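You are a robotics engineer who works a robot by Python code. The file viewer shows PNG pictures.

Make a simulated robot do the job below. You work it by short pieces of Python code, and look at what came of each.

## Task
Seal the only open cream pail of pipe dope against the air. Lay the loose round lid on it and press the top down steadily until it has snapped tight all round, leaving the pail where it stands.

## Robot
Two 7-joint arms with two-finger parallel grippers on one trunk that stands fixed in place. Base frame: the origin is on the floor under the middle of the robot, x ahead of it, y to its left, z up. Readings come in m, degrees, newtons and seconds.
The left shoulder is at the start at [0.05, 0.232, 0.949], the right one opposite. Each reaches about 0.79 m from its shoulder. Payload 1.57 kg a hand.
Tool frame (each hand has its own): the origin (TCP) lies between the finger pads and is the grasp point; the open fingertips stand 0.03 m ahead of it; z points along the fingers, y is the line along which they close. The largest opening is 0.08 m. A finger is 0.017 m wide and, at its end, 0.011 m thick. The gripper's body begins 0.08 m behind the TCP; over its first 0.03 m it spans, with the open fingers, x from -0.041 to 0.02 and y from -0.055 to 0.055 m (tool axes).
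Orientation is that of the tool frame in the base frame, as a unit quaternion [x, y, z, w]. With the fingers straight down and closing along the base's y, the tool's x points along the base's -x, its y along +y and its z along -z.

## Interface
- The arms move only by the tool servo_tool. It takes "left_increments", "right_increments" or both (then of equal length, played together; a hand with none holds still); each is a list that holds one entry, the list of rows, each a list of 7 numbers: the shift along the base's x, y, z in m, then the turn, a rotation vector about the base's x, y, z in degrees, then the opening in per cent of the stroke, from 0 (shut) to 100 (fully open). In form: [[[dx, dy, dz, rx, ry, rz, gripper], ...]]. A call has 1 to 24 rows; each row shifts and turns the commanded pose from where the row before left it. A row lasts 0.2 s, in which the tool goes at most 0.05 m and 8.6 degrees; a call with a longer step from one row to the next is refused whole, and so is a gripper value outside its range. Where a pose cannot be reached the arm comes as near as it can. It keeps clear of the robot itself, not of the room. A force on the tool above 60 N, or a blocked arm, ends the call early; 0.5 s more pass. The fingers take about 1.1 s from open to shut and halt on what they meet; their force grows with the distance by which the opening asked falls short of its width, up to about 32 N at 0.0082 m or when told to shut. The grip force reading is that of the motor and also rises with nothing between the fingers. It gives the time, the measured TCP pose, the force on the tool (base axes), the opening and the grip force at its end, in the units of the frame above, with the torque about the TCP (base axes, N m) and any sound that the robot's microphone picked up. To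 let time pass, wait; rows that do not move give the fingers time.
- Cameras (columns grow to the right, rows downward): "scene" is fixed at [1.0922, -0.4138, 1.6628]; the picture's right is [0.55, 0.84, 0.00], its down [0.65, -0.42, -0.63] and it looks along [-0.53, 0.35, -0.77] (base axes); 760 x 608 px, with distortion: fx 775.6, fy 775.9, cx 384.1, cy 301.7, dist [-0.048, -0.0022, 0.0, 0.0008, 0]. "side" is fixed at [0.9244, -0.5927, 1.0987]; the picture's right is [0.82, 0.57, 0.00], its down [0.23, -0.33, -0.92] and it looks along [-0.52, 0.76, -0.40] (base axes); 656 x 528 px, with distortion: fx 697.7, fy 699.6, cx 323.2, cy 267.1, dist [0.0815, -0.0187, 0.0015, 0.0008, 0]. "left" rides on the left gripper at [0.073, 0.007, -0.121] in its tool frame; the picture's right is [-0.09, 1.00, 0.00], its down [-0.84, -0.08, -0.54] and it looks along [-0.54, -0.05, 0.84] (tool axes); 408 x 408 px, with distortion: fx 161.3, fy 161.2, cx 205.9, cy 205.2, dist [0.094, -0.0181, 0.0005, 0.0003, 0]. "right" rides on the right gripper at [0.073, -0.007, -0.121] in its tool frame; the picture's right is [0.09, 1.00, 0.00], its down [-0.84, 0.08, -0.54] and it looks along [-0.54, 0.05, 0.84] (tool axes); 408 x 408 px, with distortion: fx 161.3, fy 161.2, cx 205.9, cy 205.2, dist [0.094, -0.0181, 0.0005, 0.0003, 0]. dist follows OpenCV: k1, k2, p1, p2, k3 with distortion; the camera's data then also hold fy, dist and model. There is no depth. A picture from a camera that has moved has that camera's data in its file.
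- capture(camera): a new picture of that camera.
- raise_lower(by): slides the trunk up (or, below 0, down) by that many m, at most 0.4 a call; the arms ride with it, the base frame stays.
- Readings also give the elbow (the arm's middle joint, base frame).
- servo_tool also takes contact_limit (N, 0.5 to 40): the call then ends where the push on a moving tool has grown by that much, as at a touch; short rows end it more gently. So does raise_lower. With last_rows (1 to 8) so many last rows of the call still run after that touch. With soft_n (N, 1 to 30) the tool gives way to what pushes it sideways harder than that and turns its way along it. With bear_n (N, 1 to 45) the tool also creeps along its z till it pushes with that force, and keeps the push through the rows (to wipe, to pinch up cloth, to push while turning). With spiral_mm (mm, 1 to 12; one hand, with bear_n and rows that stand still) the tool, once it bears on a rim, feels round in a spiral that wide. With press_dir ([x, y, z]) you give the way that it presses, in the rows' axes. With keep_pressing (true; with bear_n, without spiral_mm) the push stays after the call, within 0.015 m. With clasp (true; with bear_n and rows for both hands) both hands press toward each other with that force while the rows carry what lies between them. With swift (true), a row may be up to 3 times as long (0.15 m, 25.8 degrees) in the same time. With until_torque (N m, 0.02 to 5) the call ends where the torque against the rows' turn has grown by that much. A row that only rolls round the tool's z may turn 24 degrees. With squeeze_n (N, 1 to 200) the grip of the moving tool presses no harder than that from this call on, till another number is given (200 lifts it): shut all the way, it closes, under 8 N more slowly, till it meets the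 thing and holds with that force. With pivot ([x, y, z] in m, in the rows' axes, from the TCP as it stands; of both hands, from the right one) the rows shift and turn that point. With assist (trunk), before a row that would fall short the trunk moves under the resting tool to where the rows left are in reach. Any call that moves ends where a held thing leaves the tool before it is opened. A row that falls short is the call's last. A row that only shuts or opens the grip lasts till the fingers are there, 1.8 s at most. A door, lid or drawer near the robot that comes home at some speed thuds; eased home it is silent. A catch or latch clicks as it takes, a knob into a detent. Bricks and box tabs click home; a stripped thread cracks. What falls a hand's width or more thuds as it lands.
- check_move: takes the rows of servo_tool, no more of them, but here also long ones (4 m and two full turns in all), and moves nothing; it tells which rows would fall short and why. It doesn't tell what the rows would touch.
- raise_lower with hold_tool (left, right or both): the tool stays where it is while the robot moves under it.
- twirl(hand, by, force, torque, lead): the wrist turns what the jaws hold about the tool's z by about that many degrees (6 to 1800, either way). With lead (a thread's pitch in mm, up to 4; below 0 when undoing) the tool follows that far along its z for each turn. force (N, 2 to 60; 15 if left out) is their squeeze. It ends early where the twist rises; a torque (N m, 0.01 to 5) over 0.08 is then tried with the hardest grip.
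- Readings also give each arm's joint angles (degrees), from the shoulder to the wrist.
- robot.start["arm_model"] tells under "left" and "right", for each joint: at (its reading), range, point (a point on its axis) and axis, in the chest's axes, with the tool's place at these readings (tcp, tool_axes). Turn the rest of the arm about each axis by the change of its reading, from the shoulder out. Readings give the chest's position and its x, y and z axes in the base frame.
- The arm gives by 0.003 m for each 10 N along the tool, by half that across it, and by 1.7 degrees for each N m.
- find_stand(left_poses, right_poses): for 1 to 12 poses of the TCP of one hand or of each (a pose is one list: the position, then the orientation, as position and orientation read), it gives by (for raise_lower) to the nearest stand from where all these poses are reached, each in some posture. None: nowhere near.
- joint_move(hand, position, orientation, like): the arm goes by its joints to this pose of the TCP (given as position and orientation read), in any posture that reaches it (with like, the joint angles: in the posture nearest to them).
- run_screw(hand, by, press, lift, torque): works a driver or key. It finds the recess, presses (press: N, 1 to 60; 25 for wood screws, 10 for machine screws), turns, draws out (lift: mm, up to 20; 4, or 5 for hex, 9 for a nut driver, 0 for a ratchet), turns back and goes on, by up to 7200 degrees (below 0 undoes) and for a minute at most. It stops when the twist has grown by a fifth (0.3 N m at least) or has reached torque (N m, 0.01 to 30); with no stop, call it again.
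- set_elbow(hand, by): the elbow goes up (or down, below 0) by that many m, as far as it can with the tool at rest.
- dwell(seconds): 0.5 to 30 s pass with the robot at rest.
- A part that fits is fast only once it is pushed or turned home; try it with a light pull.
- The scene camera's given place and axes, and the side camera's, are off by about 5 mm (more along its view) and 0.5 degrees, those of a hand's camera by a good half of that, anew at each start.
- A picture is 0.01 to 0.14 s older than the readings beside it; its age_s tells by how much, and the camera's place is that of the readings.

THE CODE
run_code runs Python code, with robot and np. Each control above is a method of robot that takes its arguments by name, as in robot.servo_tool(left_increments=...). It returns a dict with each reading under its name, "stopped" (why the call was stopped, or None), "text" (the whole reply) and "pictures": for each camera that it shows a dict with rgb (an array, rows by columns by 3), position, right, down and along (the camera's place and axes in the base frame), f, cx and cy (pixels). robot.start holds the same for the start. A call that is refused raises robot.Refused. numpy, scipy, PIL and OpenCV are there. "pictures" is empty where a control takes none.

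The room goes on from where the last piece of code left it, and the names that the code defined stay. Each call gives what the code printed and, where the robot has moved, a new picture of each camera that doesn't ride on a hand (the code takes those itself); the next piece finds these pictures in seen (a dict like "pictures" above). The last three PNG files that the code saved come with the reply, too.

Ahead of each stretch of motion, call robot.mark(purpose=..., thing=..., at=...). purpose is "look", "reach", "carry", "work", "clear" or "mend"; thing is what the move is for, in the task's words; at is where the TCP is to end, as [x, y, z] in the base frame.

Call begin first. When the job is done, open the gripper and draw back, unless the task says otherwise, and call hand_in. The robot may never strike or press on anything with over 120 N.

Request:
begin()

```text
The code runs in /workdir/runs/start0.
t: 0.0
left_position: [0.4545, 0.1525, 0.9319]
left_orientation: [-0.001, 1.0, 0.0, 0.0]
left_wrist_force: [0.4, -0.1, 0.2]
left_wrist_torque: [-0.03, 0.0, -0.01]
left_opening: 0.0802
left_grasp_force: 0.1
left_joint angles: [103.7, 29.9, -72.3, 84.7, -79.4, 115.2, -120.9]
left_elbow: [0.305, 0.3629, 1.0162]
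right_position: [0.5033, -0.2665, 0.9916]
right_orientation: [-0.001, 1.0, 0.002, -0.001]
right_wrist_force: [0.1, -0.5, 0.0]
right_wrist_torque: [0.0, -0.02, 0.02]
right_opening: 0.08
right_grasp_force: 0.0
right_joint angles: [119.8, 33.8, -91.2, 61.1, -74.8, 115.2, -149.6]
right_elbow: [0.2725, -0.3769, 1.0753]
trunk travel left (down, up): [-0.117, 0.326]
chest position: [0.0001, 0.0, 0.9488]
chest axes: [[1.0, 0.0, 0.0], [0.0, 1.0, 0.0], [0.0, 0.0, 1.0]]
at 0 s; pictures: scene, side
```

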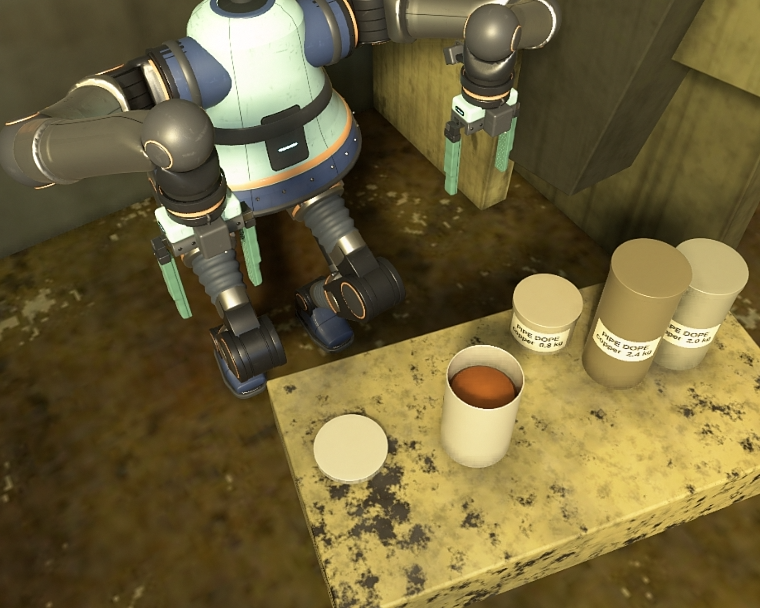

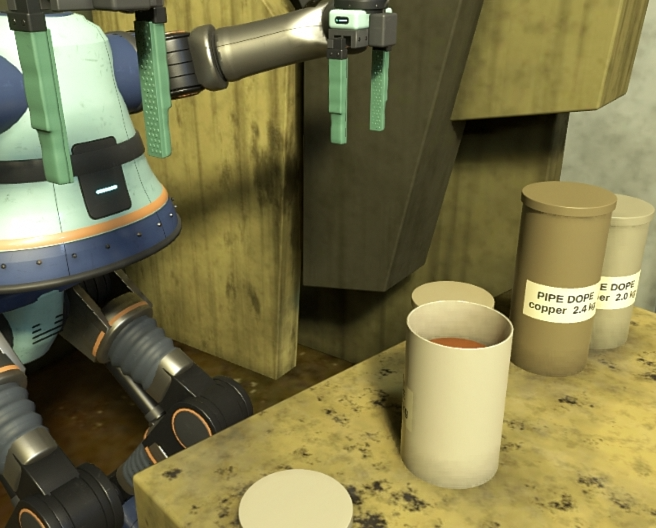

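```python
from PIL import Image
import cv2
print(robot.start.keys())
P={}
for c in ['scene','side','left','right']:
    r=robot.capture(camera=c)
    p=r['pictures'][c]; P[c]=p
    print(c,{k:v for k,v in p.items() if k!='rgb'})
def save(rgb,name,box=None,s=3):
    im=Image.fromarray(np.asarray(rgb).astype(np.uint8))
    if box: im=im.crop(box)
    im=im.resize((im.width*s,im.height*s),Image.BICUBIC); im.save(name)
save(P['scene']['rgb'],'a.png',(290,320,550,510),4)
save(P['side']['rgb'],'b.png',(220,270,540,528),4)
save(P['right']['rgb'],'c.png',None,2)
print(robot.start['arm_model'])
```

```text
dict_keys(['stopped', 'text', 't', 'left_position', 'left_orientation', 'left_wrist_force', 'left_wrist_torque', 'left_opening', 'left_grasp_force', 'left_joint angles', 'left_elbow', 'right_position', 'right_orientation', 'right_wrist_force', 'right_wrist_torque', 'right_opening', 'right_grasp_force', 'right_joint angles', 'right_elbow', 'trunk travel left (down, up)', 'chest position', 'chest axes', 'pictures', 'arm_model'])
scene {'position': array([ 1.0922, -0.4138,  1.6628]), 'right': array([0.5453, 0.8383, 0.    ]), 'down': array([ 0.6481, -0.4216, -0.6342]), 'along': array([-0.5316,  0.3458, -0.7732]), 'f': 775.6, 'cx': 384.1, 'cy': 301.7, 'fy': 775.9, 'dist': array([-0.048 , -0.0022,  0.    ,  0.0008,  0.    ]), 'model': 'radial', 'age_s': 0.035}
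side {'position': array([ 0.9244, -0.5927,  1.0987]), 'right': array([0.8234, 0.5675, 0.    ]), 'down': array([ 0.2252, -0.3268, -0.9179]), 'along': array([-0.5209,  0.7558, -0.3969]), 'f': 697.7, 'cx': 323.2, 'cy': 267.1, 'fy': 699.6, 'dist': array([ 0.0815, -0.0187,  0.0015,  0.0008,  0.    ]), 'model': 'radial', 'age_s': 0.029}
left {'position': array([0.3818, 0.1584, 1.0529]), 'right': array([ 9.290e-02,  9.956e-01, -4.000e-04]), 'down': array([ 0.8365, -0.0779,  0.5424]), 'along': array([ 0.54  , -0.0508, -0.8401]), 'f': 161.3, 'cx': 205.9, 'cy': 205.2, 'fy': 161.2, 'dist': array([ 0.094 , -0.0181,  0.0005,  0.0003,  0.    ]), 'model': 'radial', 'age_s': 0.022}
right {'position': array([ 0.4277, -0.2725,  1.113 ]), 'right': array([-0.0927,  0.9957, -0.0013]), 'down': array([0.8365, 0.0786, 0.5423]), 'along': array([ 0.5401,  0.0491, -0.8402]), 'f': 161.3, 'cx': 205.9, 'cy': 205.2, 'fy': 161.2, 'dist': array([ 0.094 , -0.0181,  0.0005,  0.0003,  0.    ]), 'model': 'radial', 'age_s': 0.032}
{'left': {'at': [103.71, 29.92, -72.28, 84.73, -79.36, 115.16, -120.95], 'range': [[-66.0, 170.0], [-23.0, 147.0], [-147.0, 147.0], [2.0, 144.0], [-164.0, 164.0], [-115.0, 115.0], [-172.0, 172.0]], 'point': [[0.05, 0.1677, 0.0], [0.05, 0.2321, 0.0], [0.1244, 0.2762, 0.0182], [0.3058, 0.3625, 0.0687], [0.3642, 0.3031, 0.1108], [0.4544, 0.1527, 0.1933], [0.4544, 0.1527, 0.1383]], 'axis': [[0.0, -1.0, 0.0], [-0.2371, 0.0, 0.9715], [-0.842, -0.4988, -0.2055], [0.3733, -0.2638, -0.8894], [-0.4651, 0.7763, -0.4254], [0.8578, 0.5139, 0.0], [-0.0001, 0.0003, 1.0]], 'slides': [False, False, False, False, False, False, False], 'tcp': [0.4544, 0.1526, -0.0167], 'tool_axes': [[-1.0, 0.0004, -0.0001], [0.0004, 1.0, -0.0003], [0.0001, -0.0003, -1.0]]}, 'right': {'at': [119.77, 33.81, -91.21, 61.11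, -74.84, 115.16, -149.55], 'range': [[-66.0, 170.0], [-23.0, 147.0], [-147.0, 147.0], [2.0, 144.0], [-164.0, 164.0], [-115.0, 115.0], [-172.0, 172.0]], 'point': [[0.05, -0.1677, 0.0], [0.05, -0.2321, 0.0], [0.1137, -0.2812, 0.0365], [0.2723, -0.3793, 0.1267], [0.3513, -0.3553, 0.1702], [0.5025, -0.2664, 0.2526], [0.5025, -0.2664, 0.1976]], 'axis': [[0.0, -1.0, 0.0], [0.4966, 0.0, -0.868], [0.7212, -0.5564, 0.4126], [-0.4863, 0.0175, 0.8736], [0.7803, 0.4586, 0.4252], [-0.5067, 0.8621, 0.0], [0.0, 0.0, -1.0]], 'slides': [False, False, False, False, False, False, False], 'tcp': [0.5025, -0.2664, 0.0426], 'tool_axes': [[-1.0, 0.0, 0.0], [0.0, 1.0, 0.0], [0.0, 0.0, -1.0]]}}
at 0 s; pictures: a.png, b.png, c.png
```

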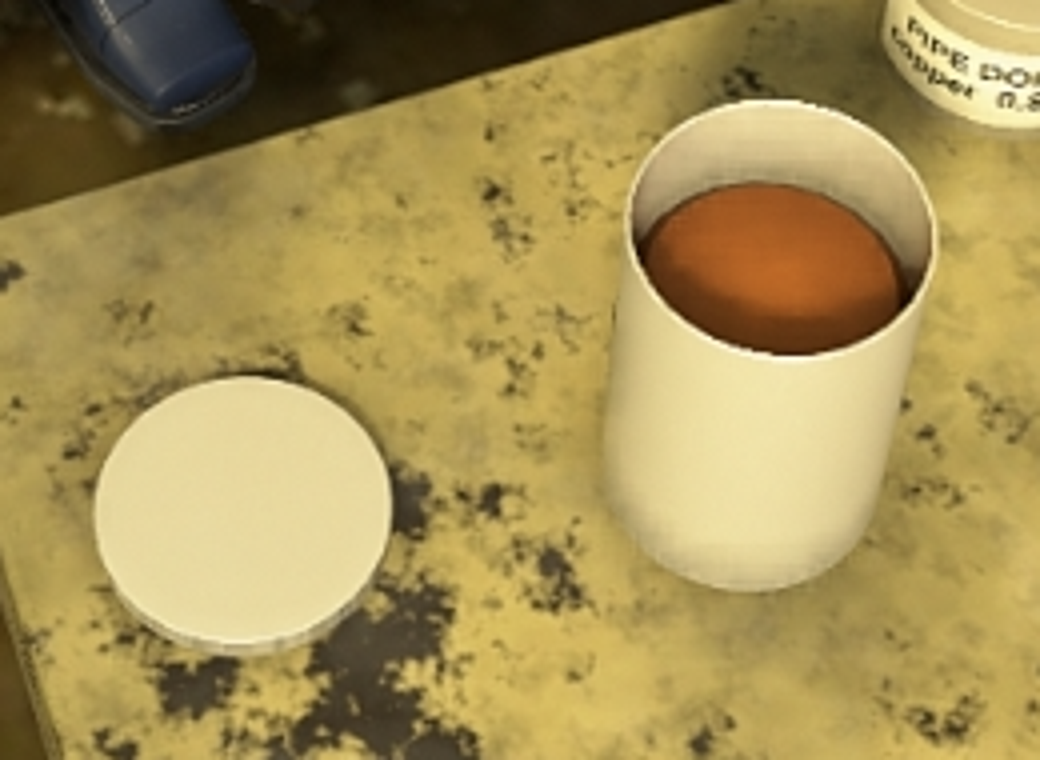

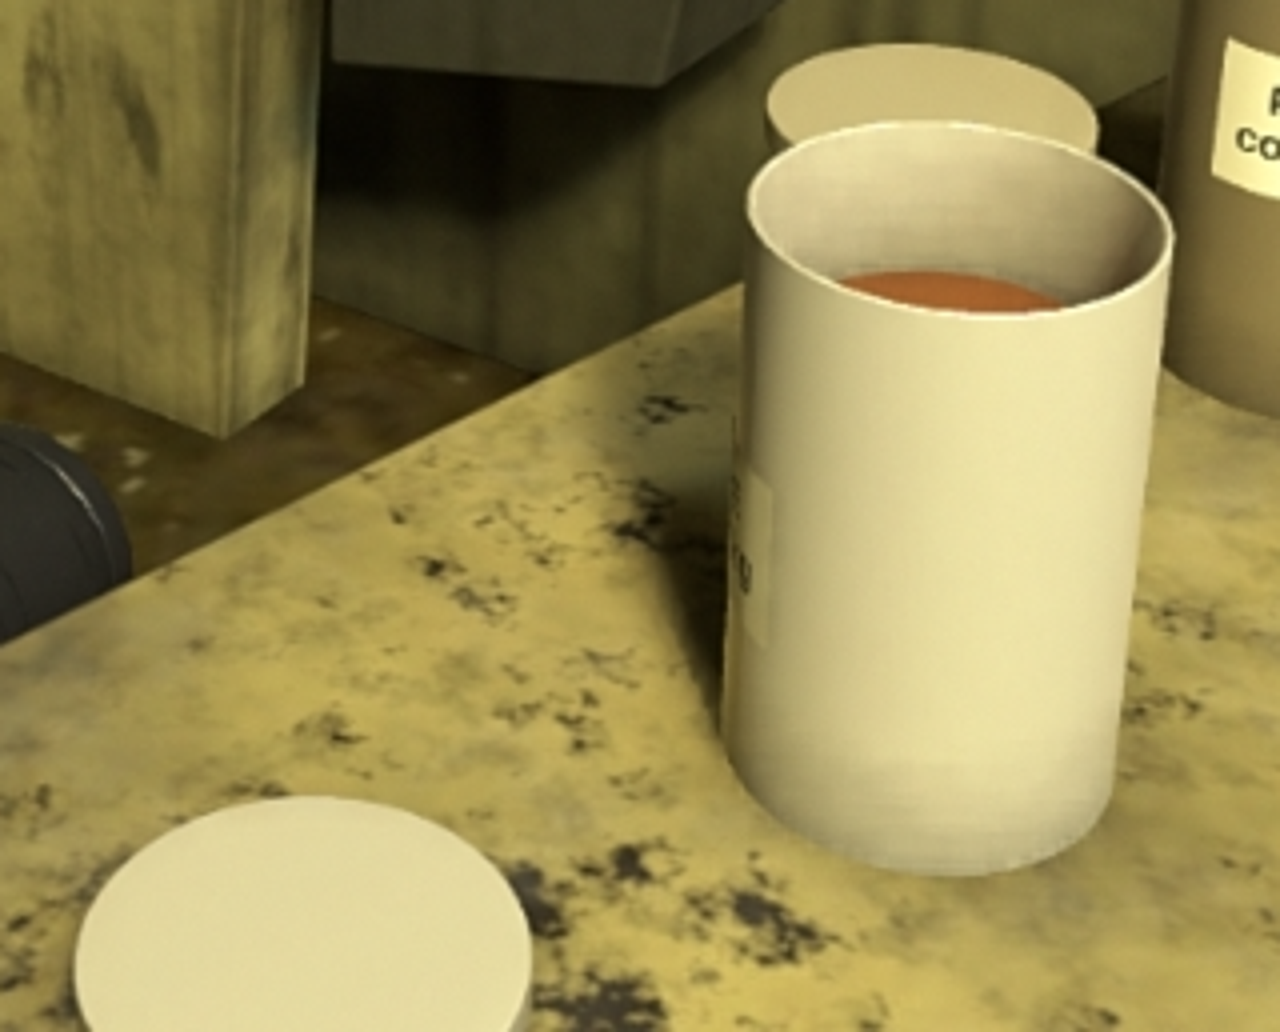

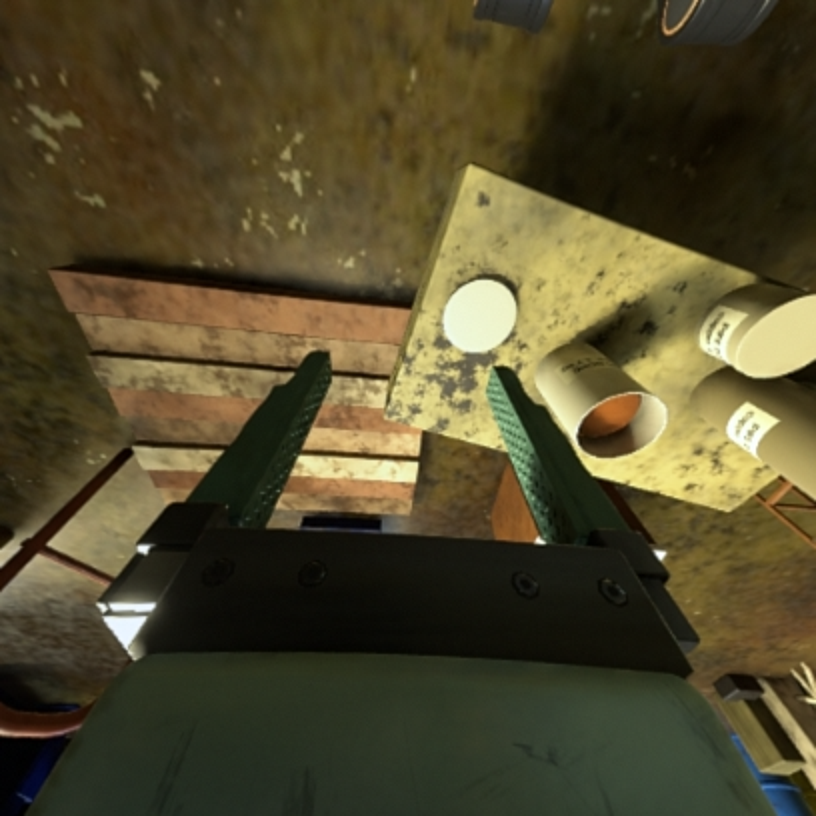

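```python
from scipy.optimize import least_squares
from scipy.spatial.transform import Rotation as Rot
from scipy import ndimage as ndi
def K(p): return np.array([[p['f'],0,p['cx']],[0,p.get('fy',p['f']),p['cy']],[0,0,1.]])
def Rm(p): return np.array([p['right'],p['down'],p['along']])
def proj(p,X):
    X=np.atleast_2d(np.array(X,float)); Xc=(X-p['position'])@Rm(p).T
    uv,_=cv2.projectPoints(Xc,np.zeros(3),np.zeros(3),K(p),np.array(p['dist'],float)); return uv[:,0]
def ray(p,uv):
    uv=np.atleast_2d(np.array(uv,float))
    n=cv2.undistortPointsIter(uv[:,None],K(p),np.array(p['dist'],float),None,None,(3,100,1e-9))[:,0]
    d=np.c_[n,np.ones(len(n))]@Rm(p); return d/np.linalg.norm(d,axis=1)[:,None]
def onz(p,uv,z):
    d=ray(p,uv); t=(z-p['position'][2])/d[:,2]; return p['position']+d*t[:,None]
def tri(obs):
    A=np.zeros((3,3));b=np.zeros(3)
    for p,uv in obs:
        d=ray(p,uv)[0];M=np.eye(3)-np.outer(d,d);A+=M;b+=M@p['position']
    X=np.linalg.solve(A,b)
    return X,[np.round(proj(p,X)[0]-uv,1) for p,uv in obs]
print('lid',tri([(P['scene'],(290+243/4,320+510/4)),(P['side'],(220+303/4,270+950/4)),(P['right'],(240,157.5))]))
print('rim',tri([(P['scene'],(290+782/4,320+229/4)),(P['side'],(220+960/4,270+218/4)),(P['right'],(311,212))]))
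print('corner',tri([(P['scene'],(267,381)),(P['side'],(134,476)),(P['right'],(235,82))]))
save(P['left']['rgb'],'a.png',None,2)
save(P['right']['rgb'],'b.png',(180,70,408,270),5)
save(P['scene']['rgb'],'c.png',(240,220,760,608),2)
```

```text
lid (array([ 0.57434101, -0.14179723,  0.5850994 ]), [array([-1.6,  4.3]), array([-3.8, -1.9]), array([2.1, 0.4])])
rim (array([0.66172468, 0.03917648, 0.74352432]), [array([1.1, 4.4]), array([-4.8, -1.2]), array([1.8, 0.6])])
corner (array([ 0.38934597, -0.19387968,  0.57662804]), [array([-2.3,  5.1]), array([-3. , -3.2]), array([ 3.1, -0. ])])
at 0 s; pictures: a.png, b.png, c.png
```

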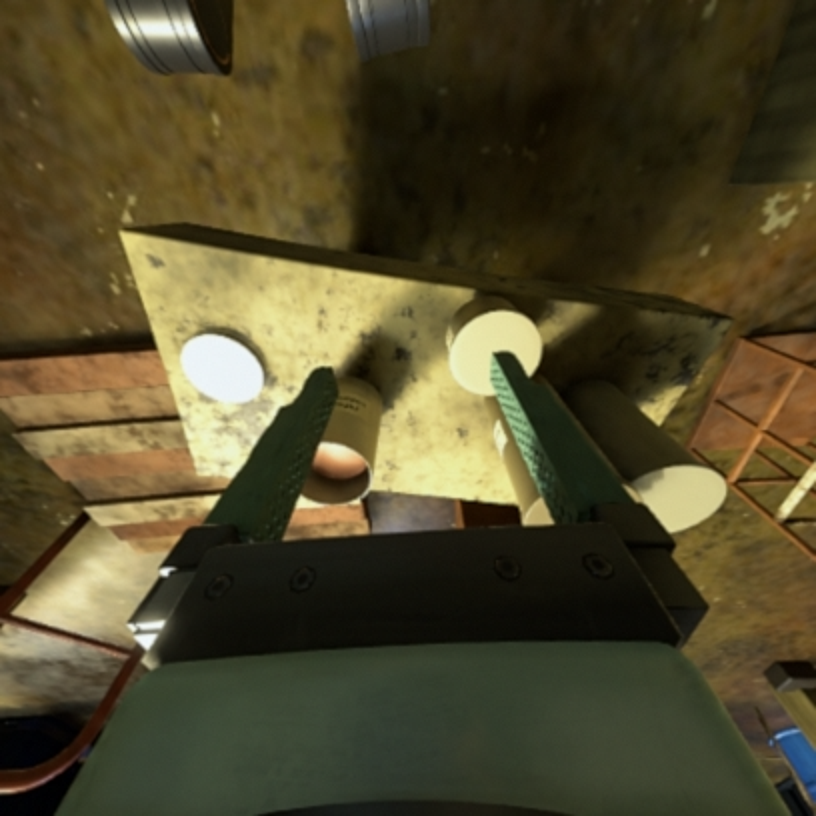

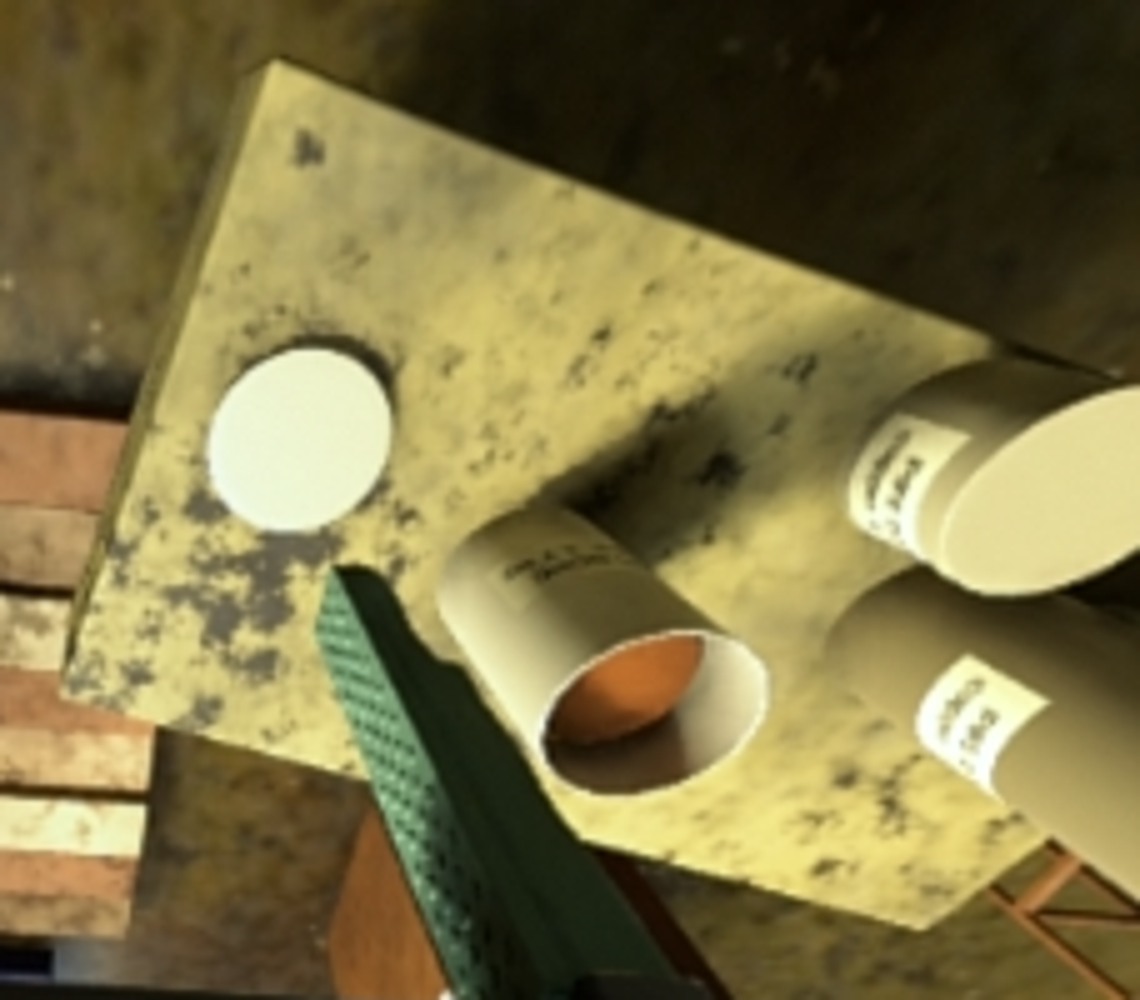

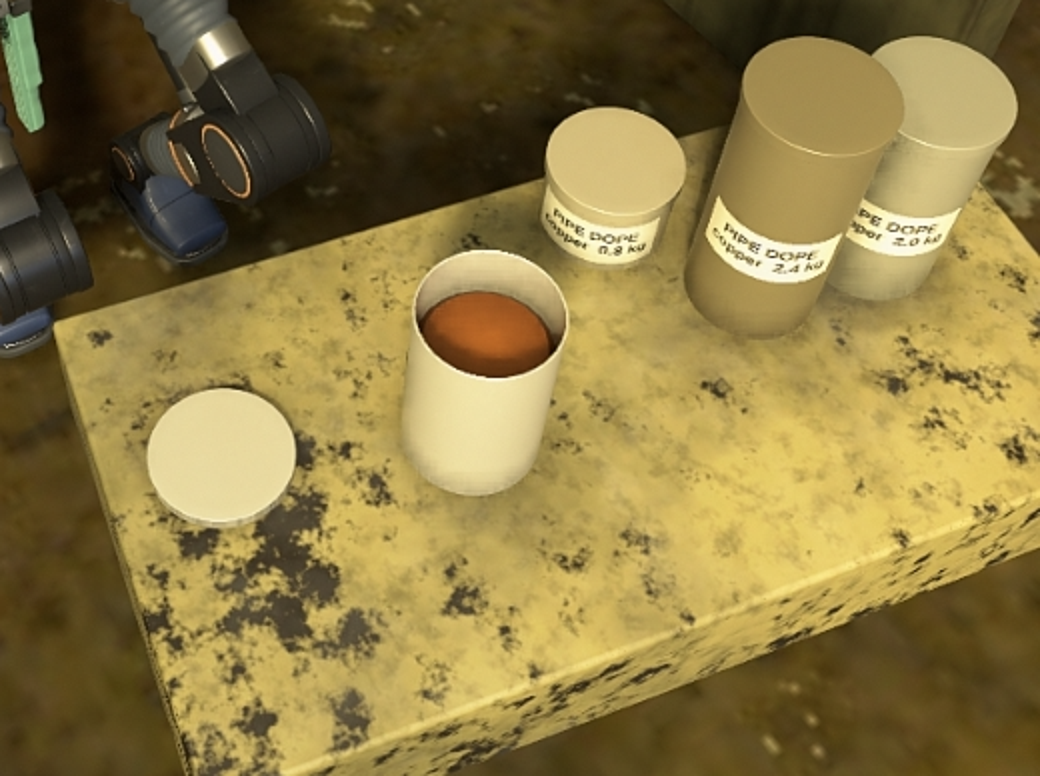

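```python
def cap(c,n=6):
    ps=[robot.capture(camera=c)['pictures'][c] for _ in range(n)]
    p=dict(ps[-1]); p['rgb']=np.mean([np.asarray(q['rgb'],float) for q in ps],0); return p
P={c:cap(c) for c in ['scene','side','left','right']}
def mont(items,name):
    ims=[]
    for rgb,box,s in items:
        im=Image.fromarray(np.clip(np.asarray(rgb),0,255).astype(np.uint8)).crop(box); ims.append(im.resize((im.width*s,im.height*s),Image.BICUBIC))
    W=sum(i.width for i in ims);H=max(i.height for i in ims);o=Image.new('RGB',(W,H));x=0
    for i in ims:o.paste(i,(x,0));x+=i.width
    o.save(name)
mont([(P['side']['rgb'],(0,0,190,200),5)],'a.png')
mont([(P['side']['rgb'],(310,0,410,160),6),(P['scene']['rgb'],(430,60,530,220),6)],'b.png')
mont([(P['scene']['rgb'],(135,180,285,330),6)],'c.png')
```

```text
at 0 s; pictures: a.png, b.png, c.png
```

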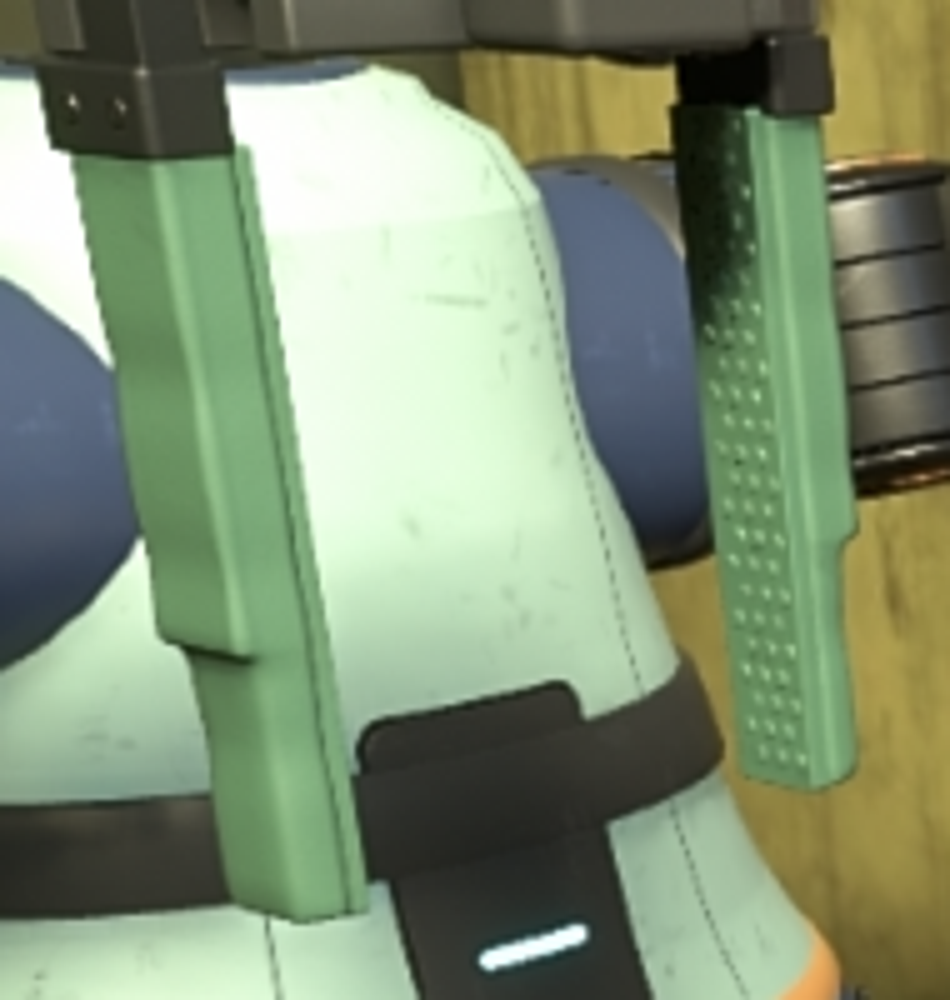

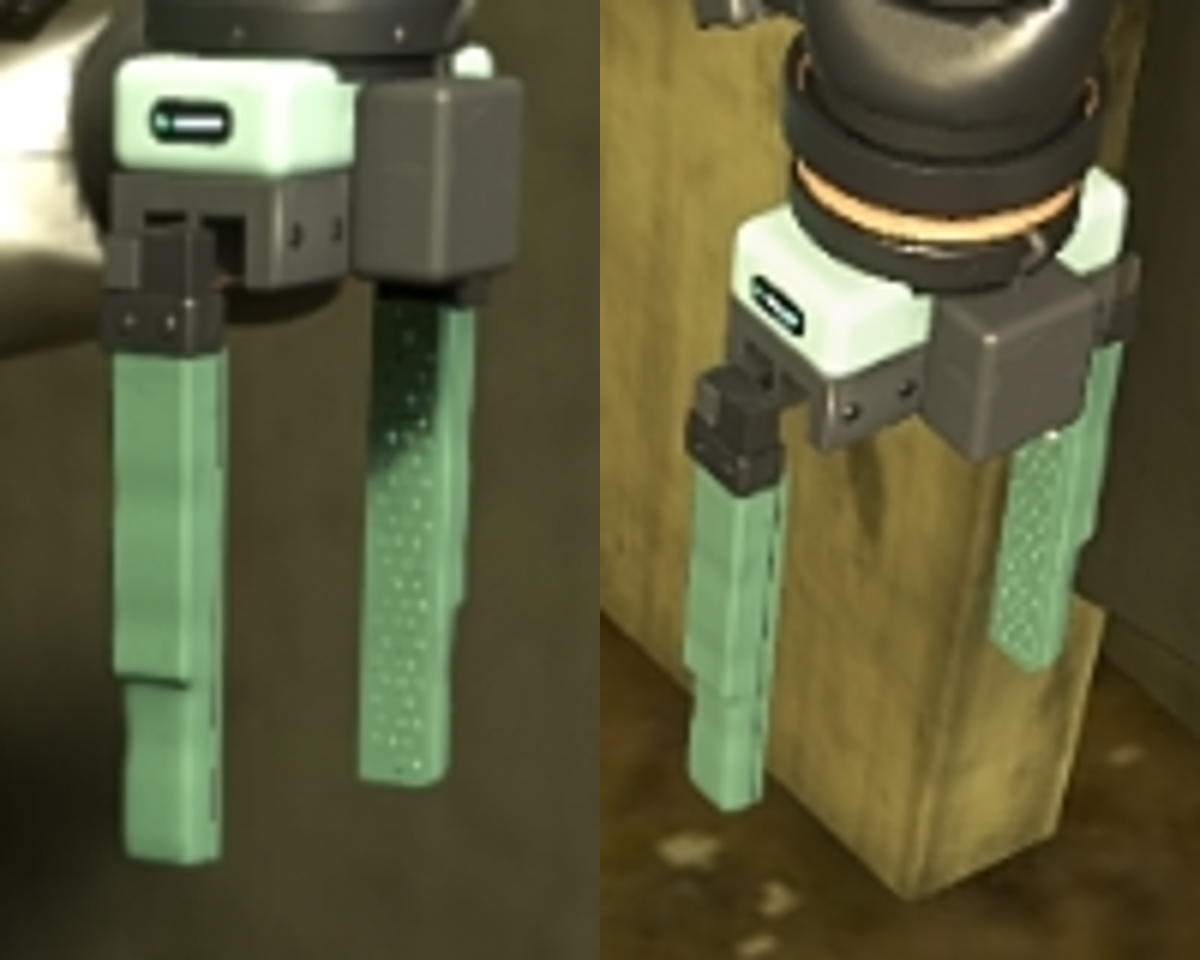

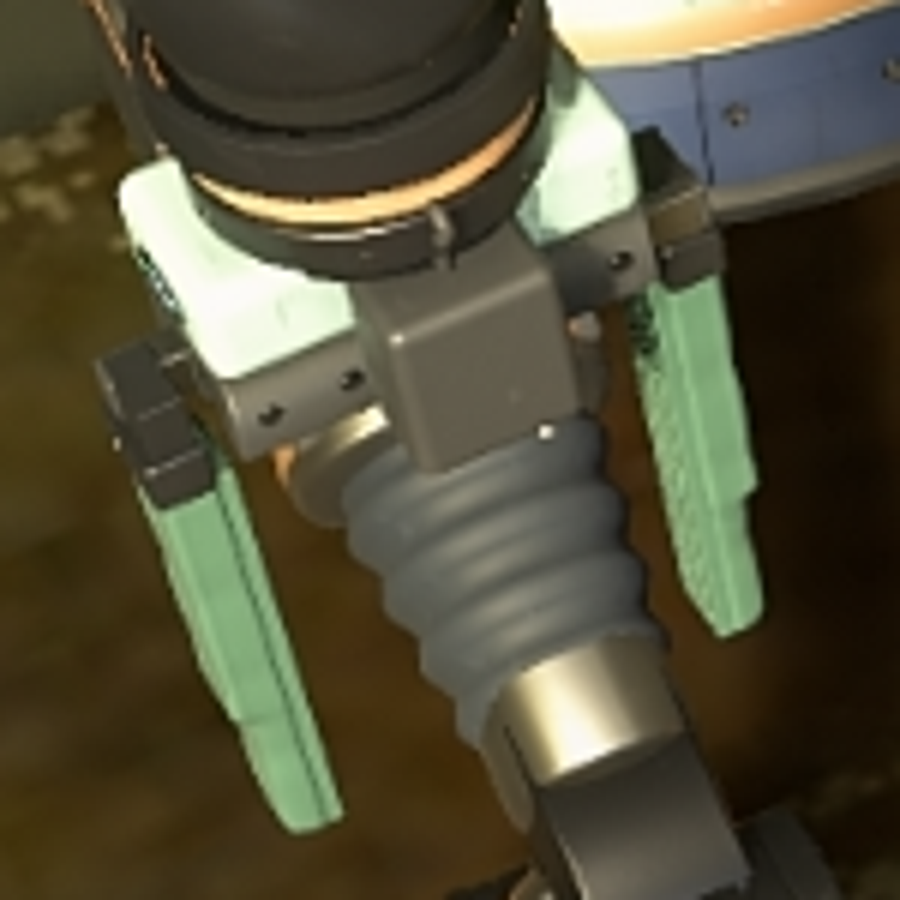

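```python
S=robot.start
def toolpt(s,h,v): return np.array(s[h+'_position'])+Rot.from_quat(s[h+'_orientation']).apply(v)
def px(X,Y,o,s): return np.array([o[0]+X/s-.5,o[1]+Y/s-.5])
w=.0085
known=[('side',toolpt(S,'right',[-w,-.04,.03]),px(369,911,(0,0),5)),
('side',toolpt(S,'right',[-w,.04,.03]),px(810,790,(0,0),5)),
('side',toolpt(S,'right',[w,.04,.03]),px(746,779,(0,0),5)),
('side',toolpt(S,'left',[-w,-.04,.03]),px(221,858,(310,0),6)),
('side',toolpt(S,'left',[w,.04,.03]),px(360,778,(310,0),6)),
('side',toolpt(S,'left',[-w,.04,.03]),px(420,786,(310,0),6)),
('scene',toolpt(S,'left',[-w,-.04,.03]),px(162,801,(430,60),6)),
('scene',toolpt(S,'left',[-w,.04,.03]),px(430,672,(430,60),6)),
('scene',toolpt(S,'left',[w,.04,.03]),px(390,636,(430,60),6)),
('scene',toolpt(S,'right',[-w,-.04,.03]),px(343,818,(135,180),6)),
('scene',toolpt(S,'right',[-w,.04,.03]),px(720,638,(135,180),6)),
('scene',toolpt(S,'right',[w,.04,.03]),px(682,588,(135,180),6))]
for c,X,uv in known: print(c,np.round(proj(P[c],X)[0]-uv,1))
# edge points from hand-picked ellipses
def ell_edges(rgb,pts,n=90,rng=2.0,mode='edge',ch=(0,0,1)):
    e=cv2.fitEllipse(np.array(pts,np.float32)); (cx,cy),(a,b),t=e; t=np.radians(t)
    th=np.linspace(0,2*np.pi,n,endpoint=False); R2=np.array([[np.cos(t),-np.sin(t)],[np.sin(t),np.cos(t)]])
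    q=np.c_[a/2*np.cos(th),b/2*np.sin(th)]@R2.T+[cx,cy]; nn=np.c_[b*np.cos(th),a*np.sin(th)]@R2.T; nn/=np.linalg.norm(nn,axis=1)[:,None]
    return snap(rgb,q,nn,rng,mode,ch)
def snap(rgb,q,nn,rng,mode='edge',ch=(0,0,1)):
    g=np.asarray(rgb,float)@np.array(ch,float); s=np.arange(-rng,rng+.01,.05); out=[]
    for p0,n0 in zip(q,nn):
        if not(3<p0[0]<g.shape[1]-4 and 3<p0[1]<g.shape[0]-4): continue
        f=lambda s_: ndi.map_coordinates(g,[p0[1]+n0[1]*s_,p0[0]+n0[0]*s_],order=1)
        if mode=='edge': v=f(s-.6)-f(s+.6)
        elif mode=='abs': v=abs(f(s-.6)-f(s+.6))
        else: v=np.minimum(f(s)-f(s-1.3),f(s)-f(s+1.3))
        v=ndi.gaussian_filter1d(v,6); i=v.argmax()
        if 2<i<len(s)-3 and v[i]>6: out.append(p0+n0*s[i])
    return np.array(out)
E={}
E['scene','lid']=ell_edges(P['scene']['rgb'],[px(x,y,(290,320),4) for x,y in [(95,510),(243,377),(392,505),(240,644),(140,415),(350,418),(135,603),(345,603)]],rng=1.2)
E['side','lid']=ell_edges(P['side']['rgb'],[px(x,y,(220,270),4) for x,y in [(76,965),(315,797),(531,950),(160,838),(460,842),(95,1025),(505,1025)]])
E['right','lid']=ell_edges(P['right']['rgb'],[px(x,y,(180,70),5) for x,y in [(209,452),(312,349),(391,425),(290,531),(245,375),(365,495)]])
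E['left','lid']=ell_edges(P['left']['rgb'],[px(x,y,(0,0),2) for x,y in [(181,358),(208,334),(263,378),(235,402),(195,388),(250,351)]])
E['scene','rim']=ell_edges(P['scene']['rgb'],[px(x,y,(290,320),4) for x,y in [(625,220),(775,99),(938,235),(790,360),(670,135),(895,140),(670,318),(895,322)]])
E['side','rim']=ell_edges(P['side']['rgb'],[px(x,y,(220,270),4) for x,y in [(748,203),(920,121),(1174,238),(1000,319),(820,138),(1100,162),(830,285),(1120,300)]])
E['right','rim']=ell_edges(P['right']['rgb'],[px(x,y,(180,70),5) for x,y in [(537,745),(690,630),(769,690),(612,796),(590,662),(715,765)]])
def overlay(c,box,s,ptsets,rgb=None):
    rgb=P[c]['rgb'] if rgb is None else rgb
    im=Image.fromarray(np.clip(rgb,0,255).astype(np.uint8)).crop(box); im=np.array(im.resize((im.width*s,im.height*s),Image.BICUBIC))
    for pts,col in ptsets:
        for u,v in pts: cv2.circle(im,(int(round((u+.5-box[0])*s-.5)),int(round((v+.5-box[1])*s-.5))),1,col,-1)
    return im
def hcat(ims,name):
    W=sum(i.shape[1] for i in ims);H=max(i.shape[0] for i in ims);o=np.zeros((H,W,3),np.uint8);x=0
    for i in ims:o[:i.shape[0],x:x+i.shape[1]]=i;x+=i.shape[1]
    Image.fromarray(o).save(name)
hcat([overlay('scene',(290,320,550,510),4,[(E['scene','lid'],(255,0,0)),(E['scene','rim'],(0,0,255))])],'a.png')
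hcat([overlay('side',(220,270,540,528),3,[(E['side','lid'],(255,0,0)),(E['side','rim'],(0,0,255))]),overlay('right',(210,120,350,240),4,[(E['right','lid'],(255,0,0)),(E['right','rim'],(0,0,255))])],'b.png')
# rectified table
def rect(p,z,x0=.35,x1=.9,y0=-.28,y1=.4,res=.0015):
    xs=np.arange(x0,x1,res);ys=np.arange(y0,y1,res);XX,YY=np.meshgrid(xs,ys,indexing='ij')
    uv=proj(p,np.c_[XX.ravel(),YY.ravel(),np.full(XX.size,z)]).reshape(*XX.shape,2).astype(np.float32)
    return cv2.remap(np.asarray(p['rgb'],np.float32),uv[...,0],uv[...,1],cv2.INTER_CUBIC)
RC={c:rect(P[c],.575) for c in P}
Image.fromarray(np.clip(np.vstack([np.hstack([RC['scene'],RC['side']]),np.hstack([RC['left'],RC['right']])]),0,255).astype(np.uint8)).resize((1362,1101)).save('c.png')
```

```text
side [-7.3 -2.5]
side [-7.8 -2.3]
side [-10.2  -3.3]
side [-6.4 -1.9]
side [-7.1 -2. ]
side [-5.9 -1.8]
scene [-3.6  5.5]
scene [-4.2  6.5]
scene [-4.7  6. ]
scene [-4.6  6.2]
scene [-5.2  6.8]
scene [-5.3  6. ]
at 0 s; pictures: a.png, b.png, c.png
```

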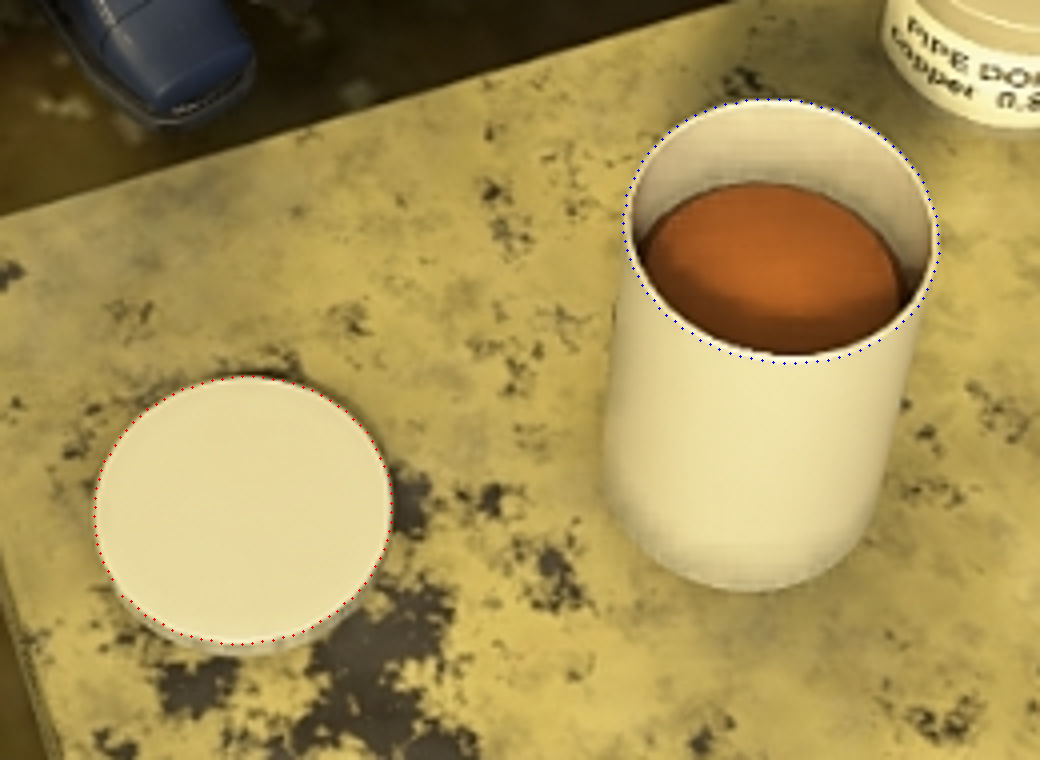

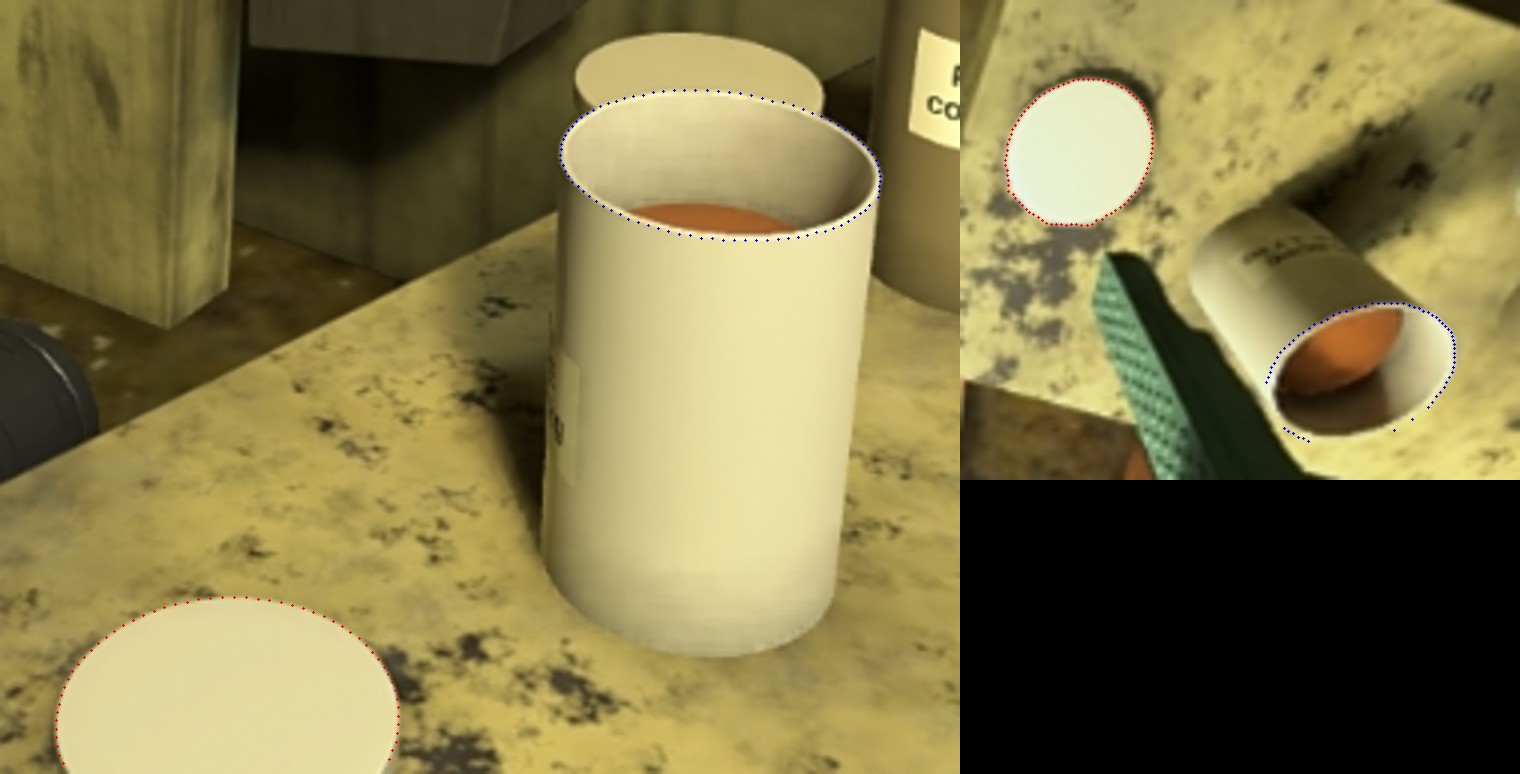

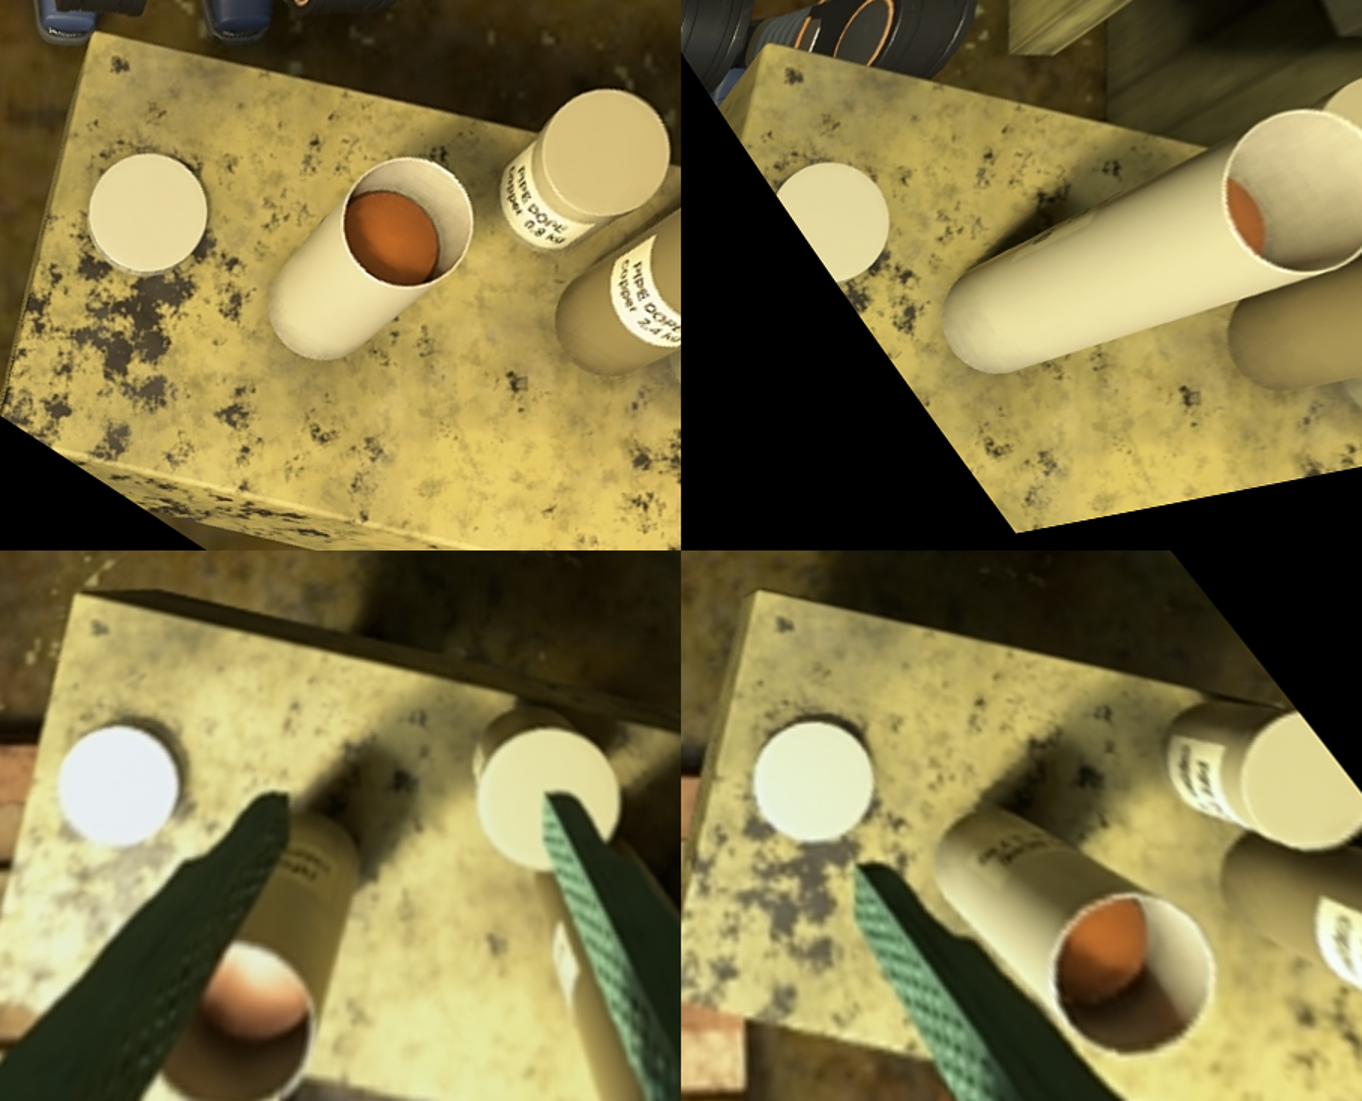

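```python
def hp(im):
    g=np.log(np.clip(im[...,:2].mean(2),5,255)); return (ndi.gaussian_filter(g,1.2)-ndi.gaussian_filter(g,6)).astype(np.float32)
def matches(pa,pb,z,srch=22,h=12,thr=.8,res=.0015,x0=.35,y0=-.28):
    A=hp(rect(pa,z,y1=.55));B=hp(rect(pb,z,y1=.55));out=[]
    for i in range(h+srch,A.shape[0]-h-srch,10):
        for j in range(h+srch,A.shape[1]-h-srch,10):
            T=A[i-h:i+h+1,j-h:j+h+1]
            gx,gy=np.gradient(T);ev=np.linalg.eigvalsh(np.cov(gx.ravel(),gy.ravel()))
            if T.std()<.012 or ev[0]<.35*ev[1]: continue
            m=cv2.matchTemplate(B[i-h-srch:i+h+srch+1,j-h-srch:j+h+srch+1],T,cv2.TM_CCOEFF_NORMED)
            a,b=np.unravel_index(m.argmax(),m.shape)
            if m[a,b]<thr or a in(0,2*srch) or b in(0,2*srch): continue
            da=.5*(m[a-1,b]-m[a+1,b])/(m[a-1,b]-2*m[a,b]+m[a+1,b]);db=.5*(m[a,b-1]-m[a,b+1])/(m[a,b-1]-2*m[a,b]+m[a,b+1])
            Xa=[x0+i*res,y0+j*res,z];Xb=[x0+(i+a+da-srch)*res,y0+(j+b+db-srch)*res,z]
            out.append(np.r_[proj(pa,Xa)[0],proj(pb,Xb)[0]])
    return np.array(out)
M={('scene',c):matches(P['scene'],P[c],.575) for c in ['side','left','right']}
print({k:len(v) for k,v in M.items()})
def adj(p,d):
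    q=dict(p);R0=Rm(p);R1=Rot.from_rotvec(np.radians(d[3:6])).as_matrix()@R0
    q['position']=p['position']+d[:3]@R0/1000;q['right'],q['down'],q['along']=R1;return q
def circ_res(p,pts,c,r):
    Q=onz(p,pts,c[2]);v=Q-c;d=np.linalg.norm(v,axis=1);u=v/d[:,None];X=c+r*u;t=np.c_[-u[:,1],u[:,0],0*d]
    a=proj(p,X);b=proj(p,X+1e-4*t)-a;b/=np.linalg.norm(b,axis=1)[:,None];e=pts-a
    return np.sign(d-r)*abs(e[:,0]*b[:,1]-e[:,1]*b[:,0])
cams=['scene','side','left','right']
def unpack(x): return {c:adj(P[c],x[6*i:6*i+6]) for i,c in enumerate(cams)}
def res(x,parts=False):
    C=unpack(x);o={}
    zt=x[24];ob={'lid':(x[25:28],x[28]),'rim':(x[29:32],x[32])}
    o['prior']=x[:24]/np.r_[[4,4,8,.4,.4,.4]*2,[2,2,4,.25,.25,.25]*2]
    o['known']=np.concatenate([(proj(C[c],X)[0]-uv)/.8 for c,X,uv in known])
    for (a,b),m in M.items(): o[a,b]=((proj(C[b],onz(C[a],m[:,:2],zt))-m[:,2:])/.6).ravel()
    for (c,n),pts in E.items(): o[c,n]=(circ_res(C[c],pts,*ob[n])-x[33+cams.index(c)])/.6
    o['bias']=(x[33:37]-.2)/.2
    return o if parts else np.concatenate(list(o.values()))
x0=np.r_[np.zeros(24),.575,.574,-.142,.585,.058,.662,.04,.744,.054,np.zeros(4)]
f=least_squares(res,x0,loss='soft_l1',x_scale=np.r_[[1,1,1,.1,.1,.1]*4,[.001]*9,[.1]*4])
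f=least_squares(res,f.x,loss='cauchy',f_scale=1.5,x_scale=np.r_[[1,1,1,.1,.1,.1]*4,[.001]*9,[.1]*4])
np.set_printoptions(precision=4,suppress=True,linewidth=160)
X=f.x;print(X[:24].reshape(4,6));print(X[24:]);print(np.sqrt(np.diag(np.linalg.inv(f.jac.T@f.jac)))[24:])
for k,v in res(X,True).items(): print(k,np.median(abs(v)).round(2),(abs(v)>3).mean().round(2))
C=unpack(X)
print('short',tri([(C['scene'],(547.5,300.5)),(C['side'],(453,299.5))]))
print('brown',tri([(C['scene'],(651.5,268)),(C['side'],(568.5,195))]))
print('grey',tri([(C['scene'],(711,266)),(C['side'],(614,206))]))
print(onz(C['scene'],[(267,381),(600,283),(335,607),(400,600),(759,465)],X[24]))
th=np.linspace(0,2*np.pi,60)
def circ(c,r,n=60):
    th=np.linspace(0,2*np.pi,n,endpoint=False);return np.array(c)+r*np.c_[np.cos(th),np.sin(th),0*th]
hcat([overlay('scene',(305,405,395,495),8,[(proj(C['scene'],circ(X[25:28],X[28])),(255,0,0)),(proj(C['scene'],circ([X[25],X[26],X[24]],X[28])),(0,0,255))]),overlay('side',(390,290,525,500),4,[(proj(C['side'],circ([X[29],X[30],X[24]],X[32])),(0,0,255))])],'a.png')
mont([(P['side']['rgb'],(505,170,656,240),8)],'b.png')
mont([(P['scene']['rgb'],(305,445,395,495),12)],'c.png')
```

```text
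{('scene', 'side'): 317, ('scene', 'left'): 235, ('scene', 'right'): 306}
[[ 1.9815  1.5203 -2.867   0.377   0.4362 -0.0318]
 [-3.3699 -1.4118  2.1399 -0.101   0.2786  0.1489]
 [ 0.5831  1.2013 -3.0729  0.0587 -0.0303 -0.0168]
 [ 1.5791  0.328   0.7882  0.2133 -0.0469 -0.2546]]
[ 0.5844  0.5778 -0.1502  0.5958  0.0572  0.6635  0.0257  0.7539  0.0548  0.1976  0.2904  0.1832  0.3174]
[0.0011 0.0007 0.0006 0.0011 0.0002 0.0006 0.0009 0.0007 0.0002 0.0937 0.1121 0.0776 0.0722]
prior 0.37 0.0
known 0.46 0.04
('scene', 'side') 0.12 0.11
('scene', 'left') 0.14 0.0
('scene', 'right') 0.07 0.01
('scene', 'lid') 0.18 0.0
('side', 'lid') 0.16 0.0
('right', 'lid') 0.34 0.0
('left', 'lid') 0.15 0.0
('scene', 'rim') 0.17 0.0
('side', 'rim') 0.31 0.0
('right', 'rim') 0.51 0.0
bias 0.27 0.0
short (array([0.5585, 0.2482, 0.6638]), [array([0.3, 0.3]), array([-0.4, -0.2])])
brown (array([0.6797, 0.3087, 0.8237]), [array([-0., -0.]), array([0.1, 0. ])])
grey (array([0.7105, 0.4207, 0.7852]), [array([1.2, 1.4]), array([-1.8, -0.9])])
[[ 0.3938 -0.2006  0.5844]
 [ 0.5361  0.4083  0.5844]
 [ 0.7721 -0.2932  0.5844]
 [ 0.8123 -0.2133  0.5844]
 [ 0.9454  0.3626  0.5844]]
at 0 s; pictures: a.png, b.png, c.png
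```

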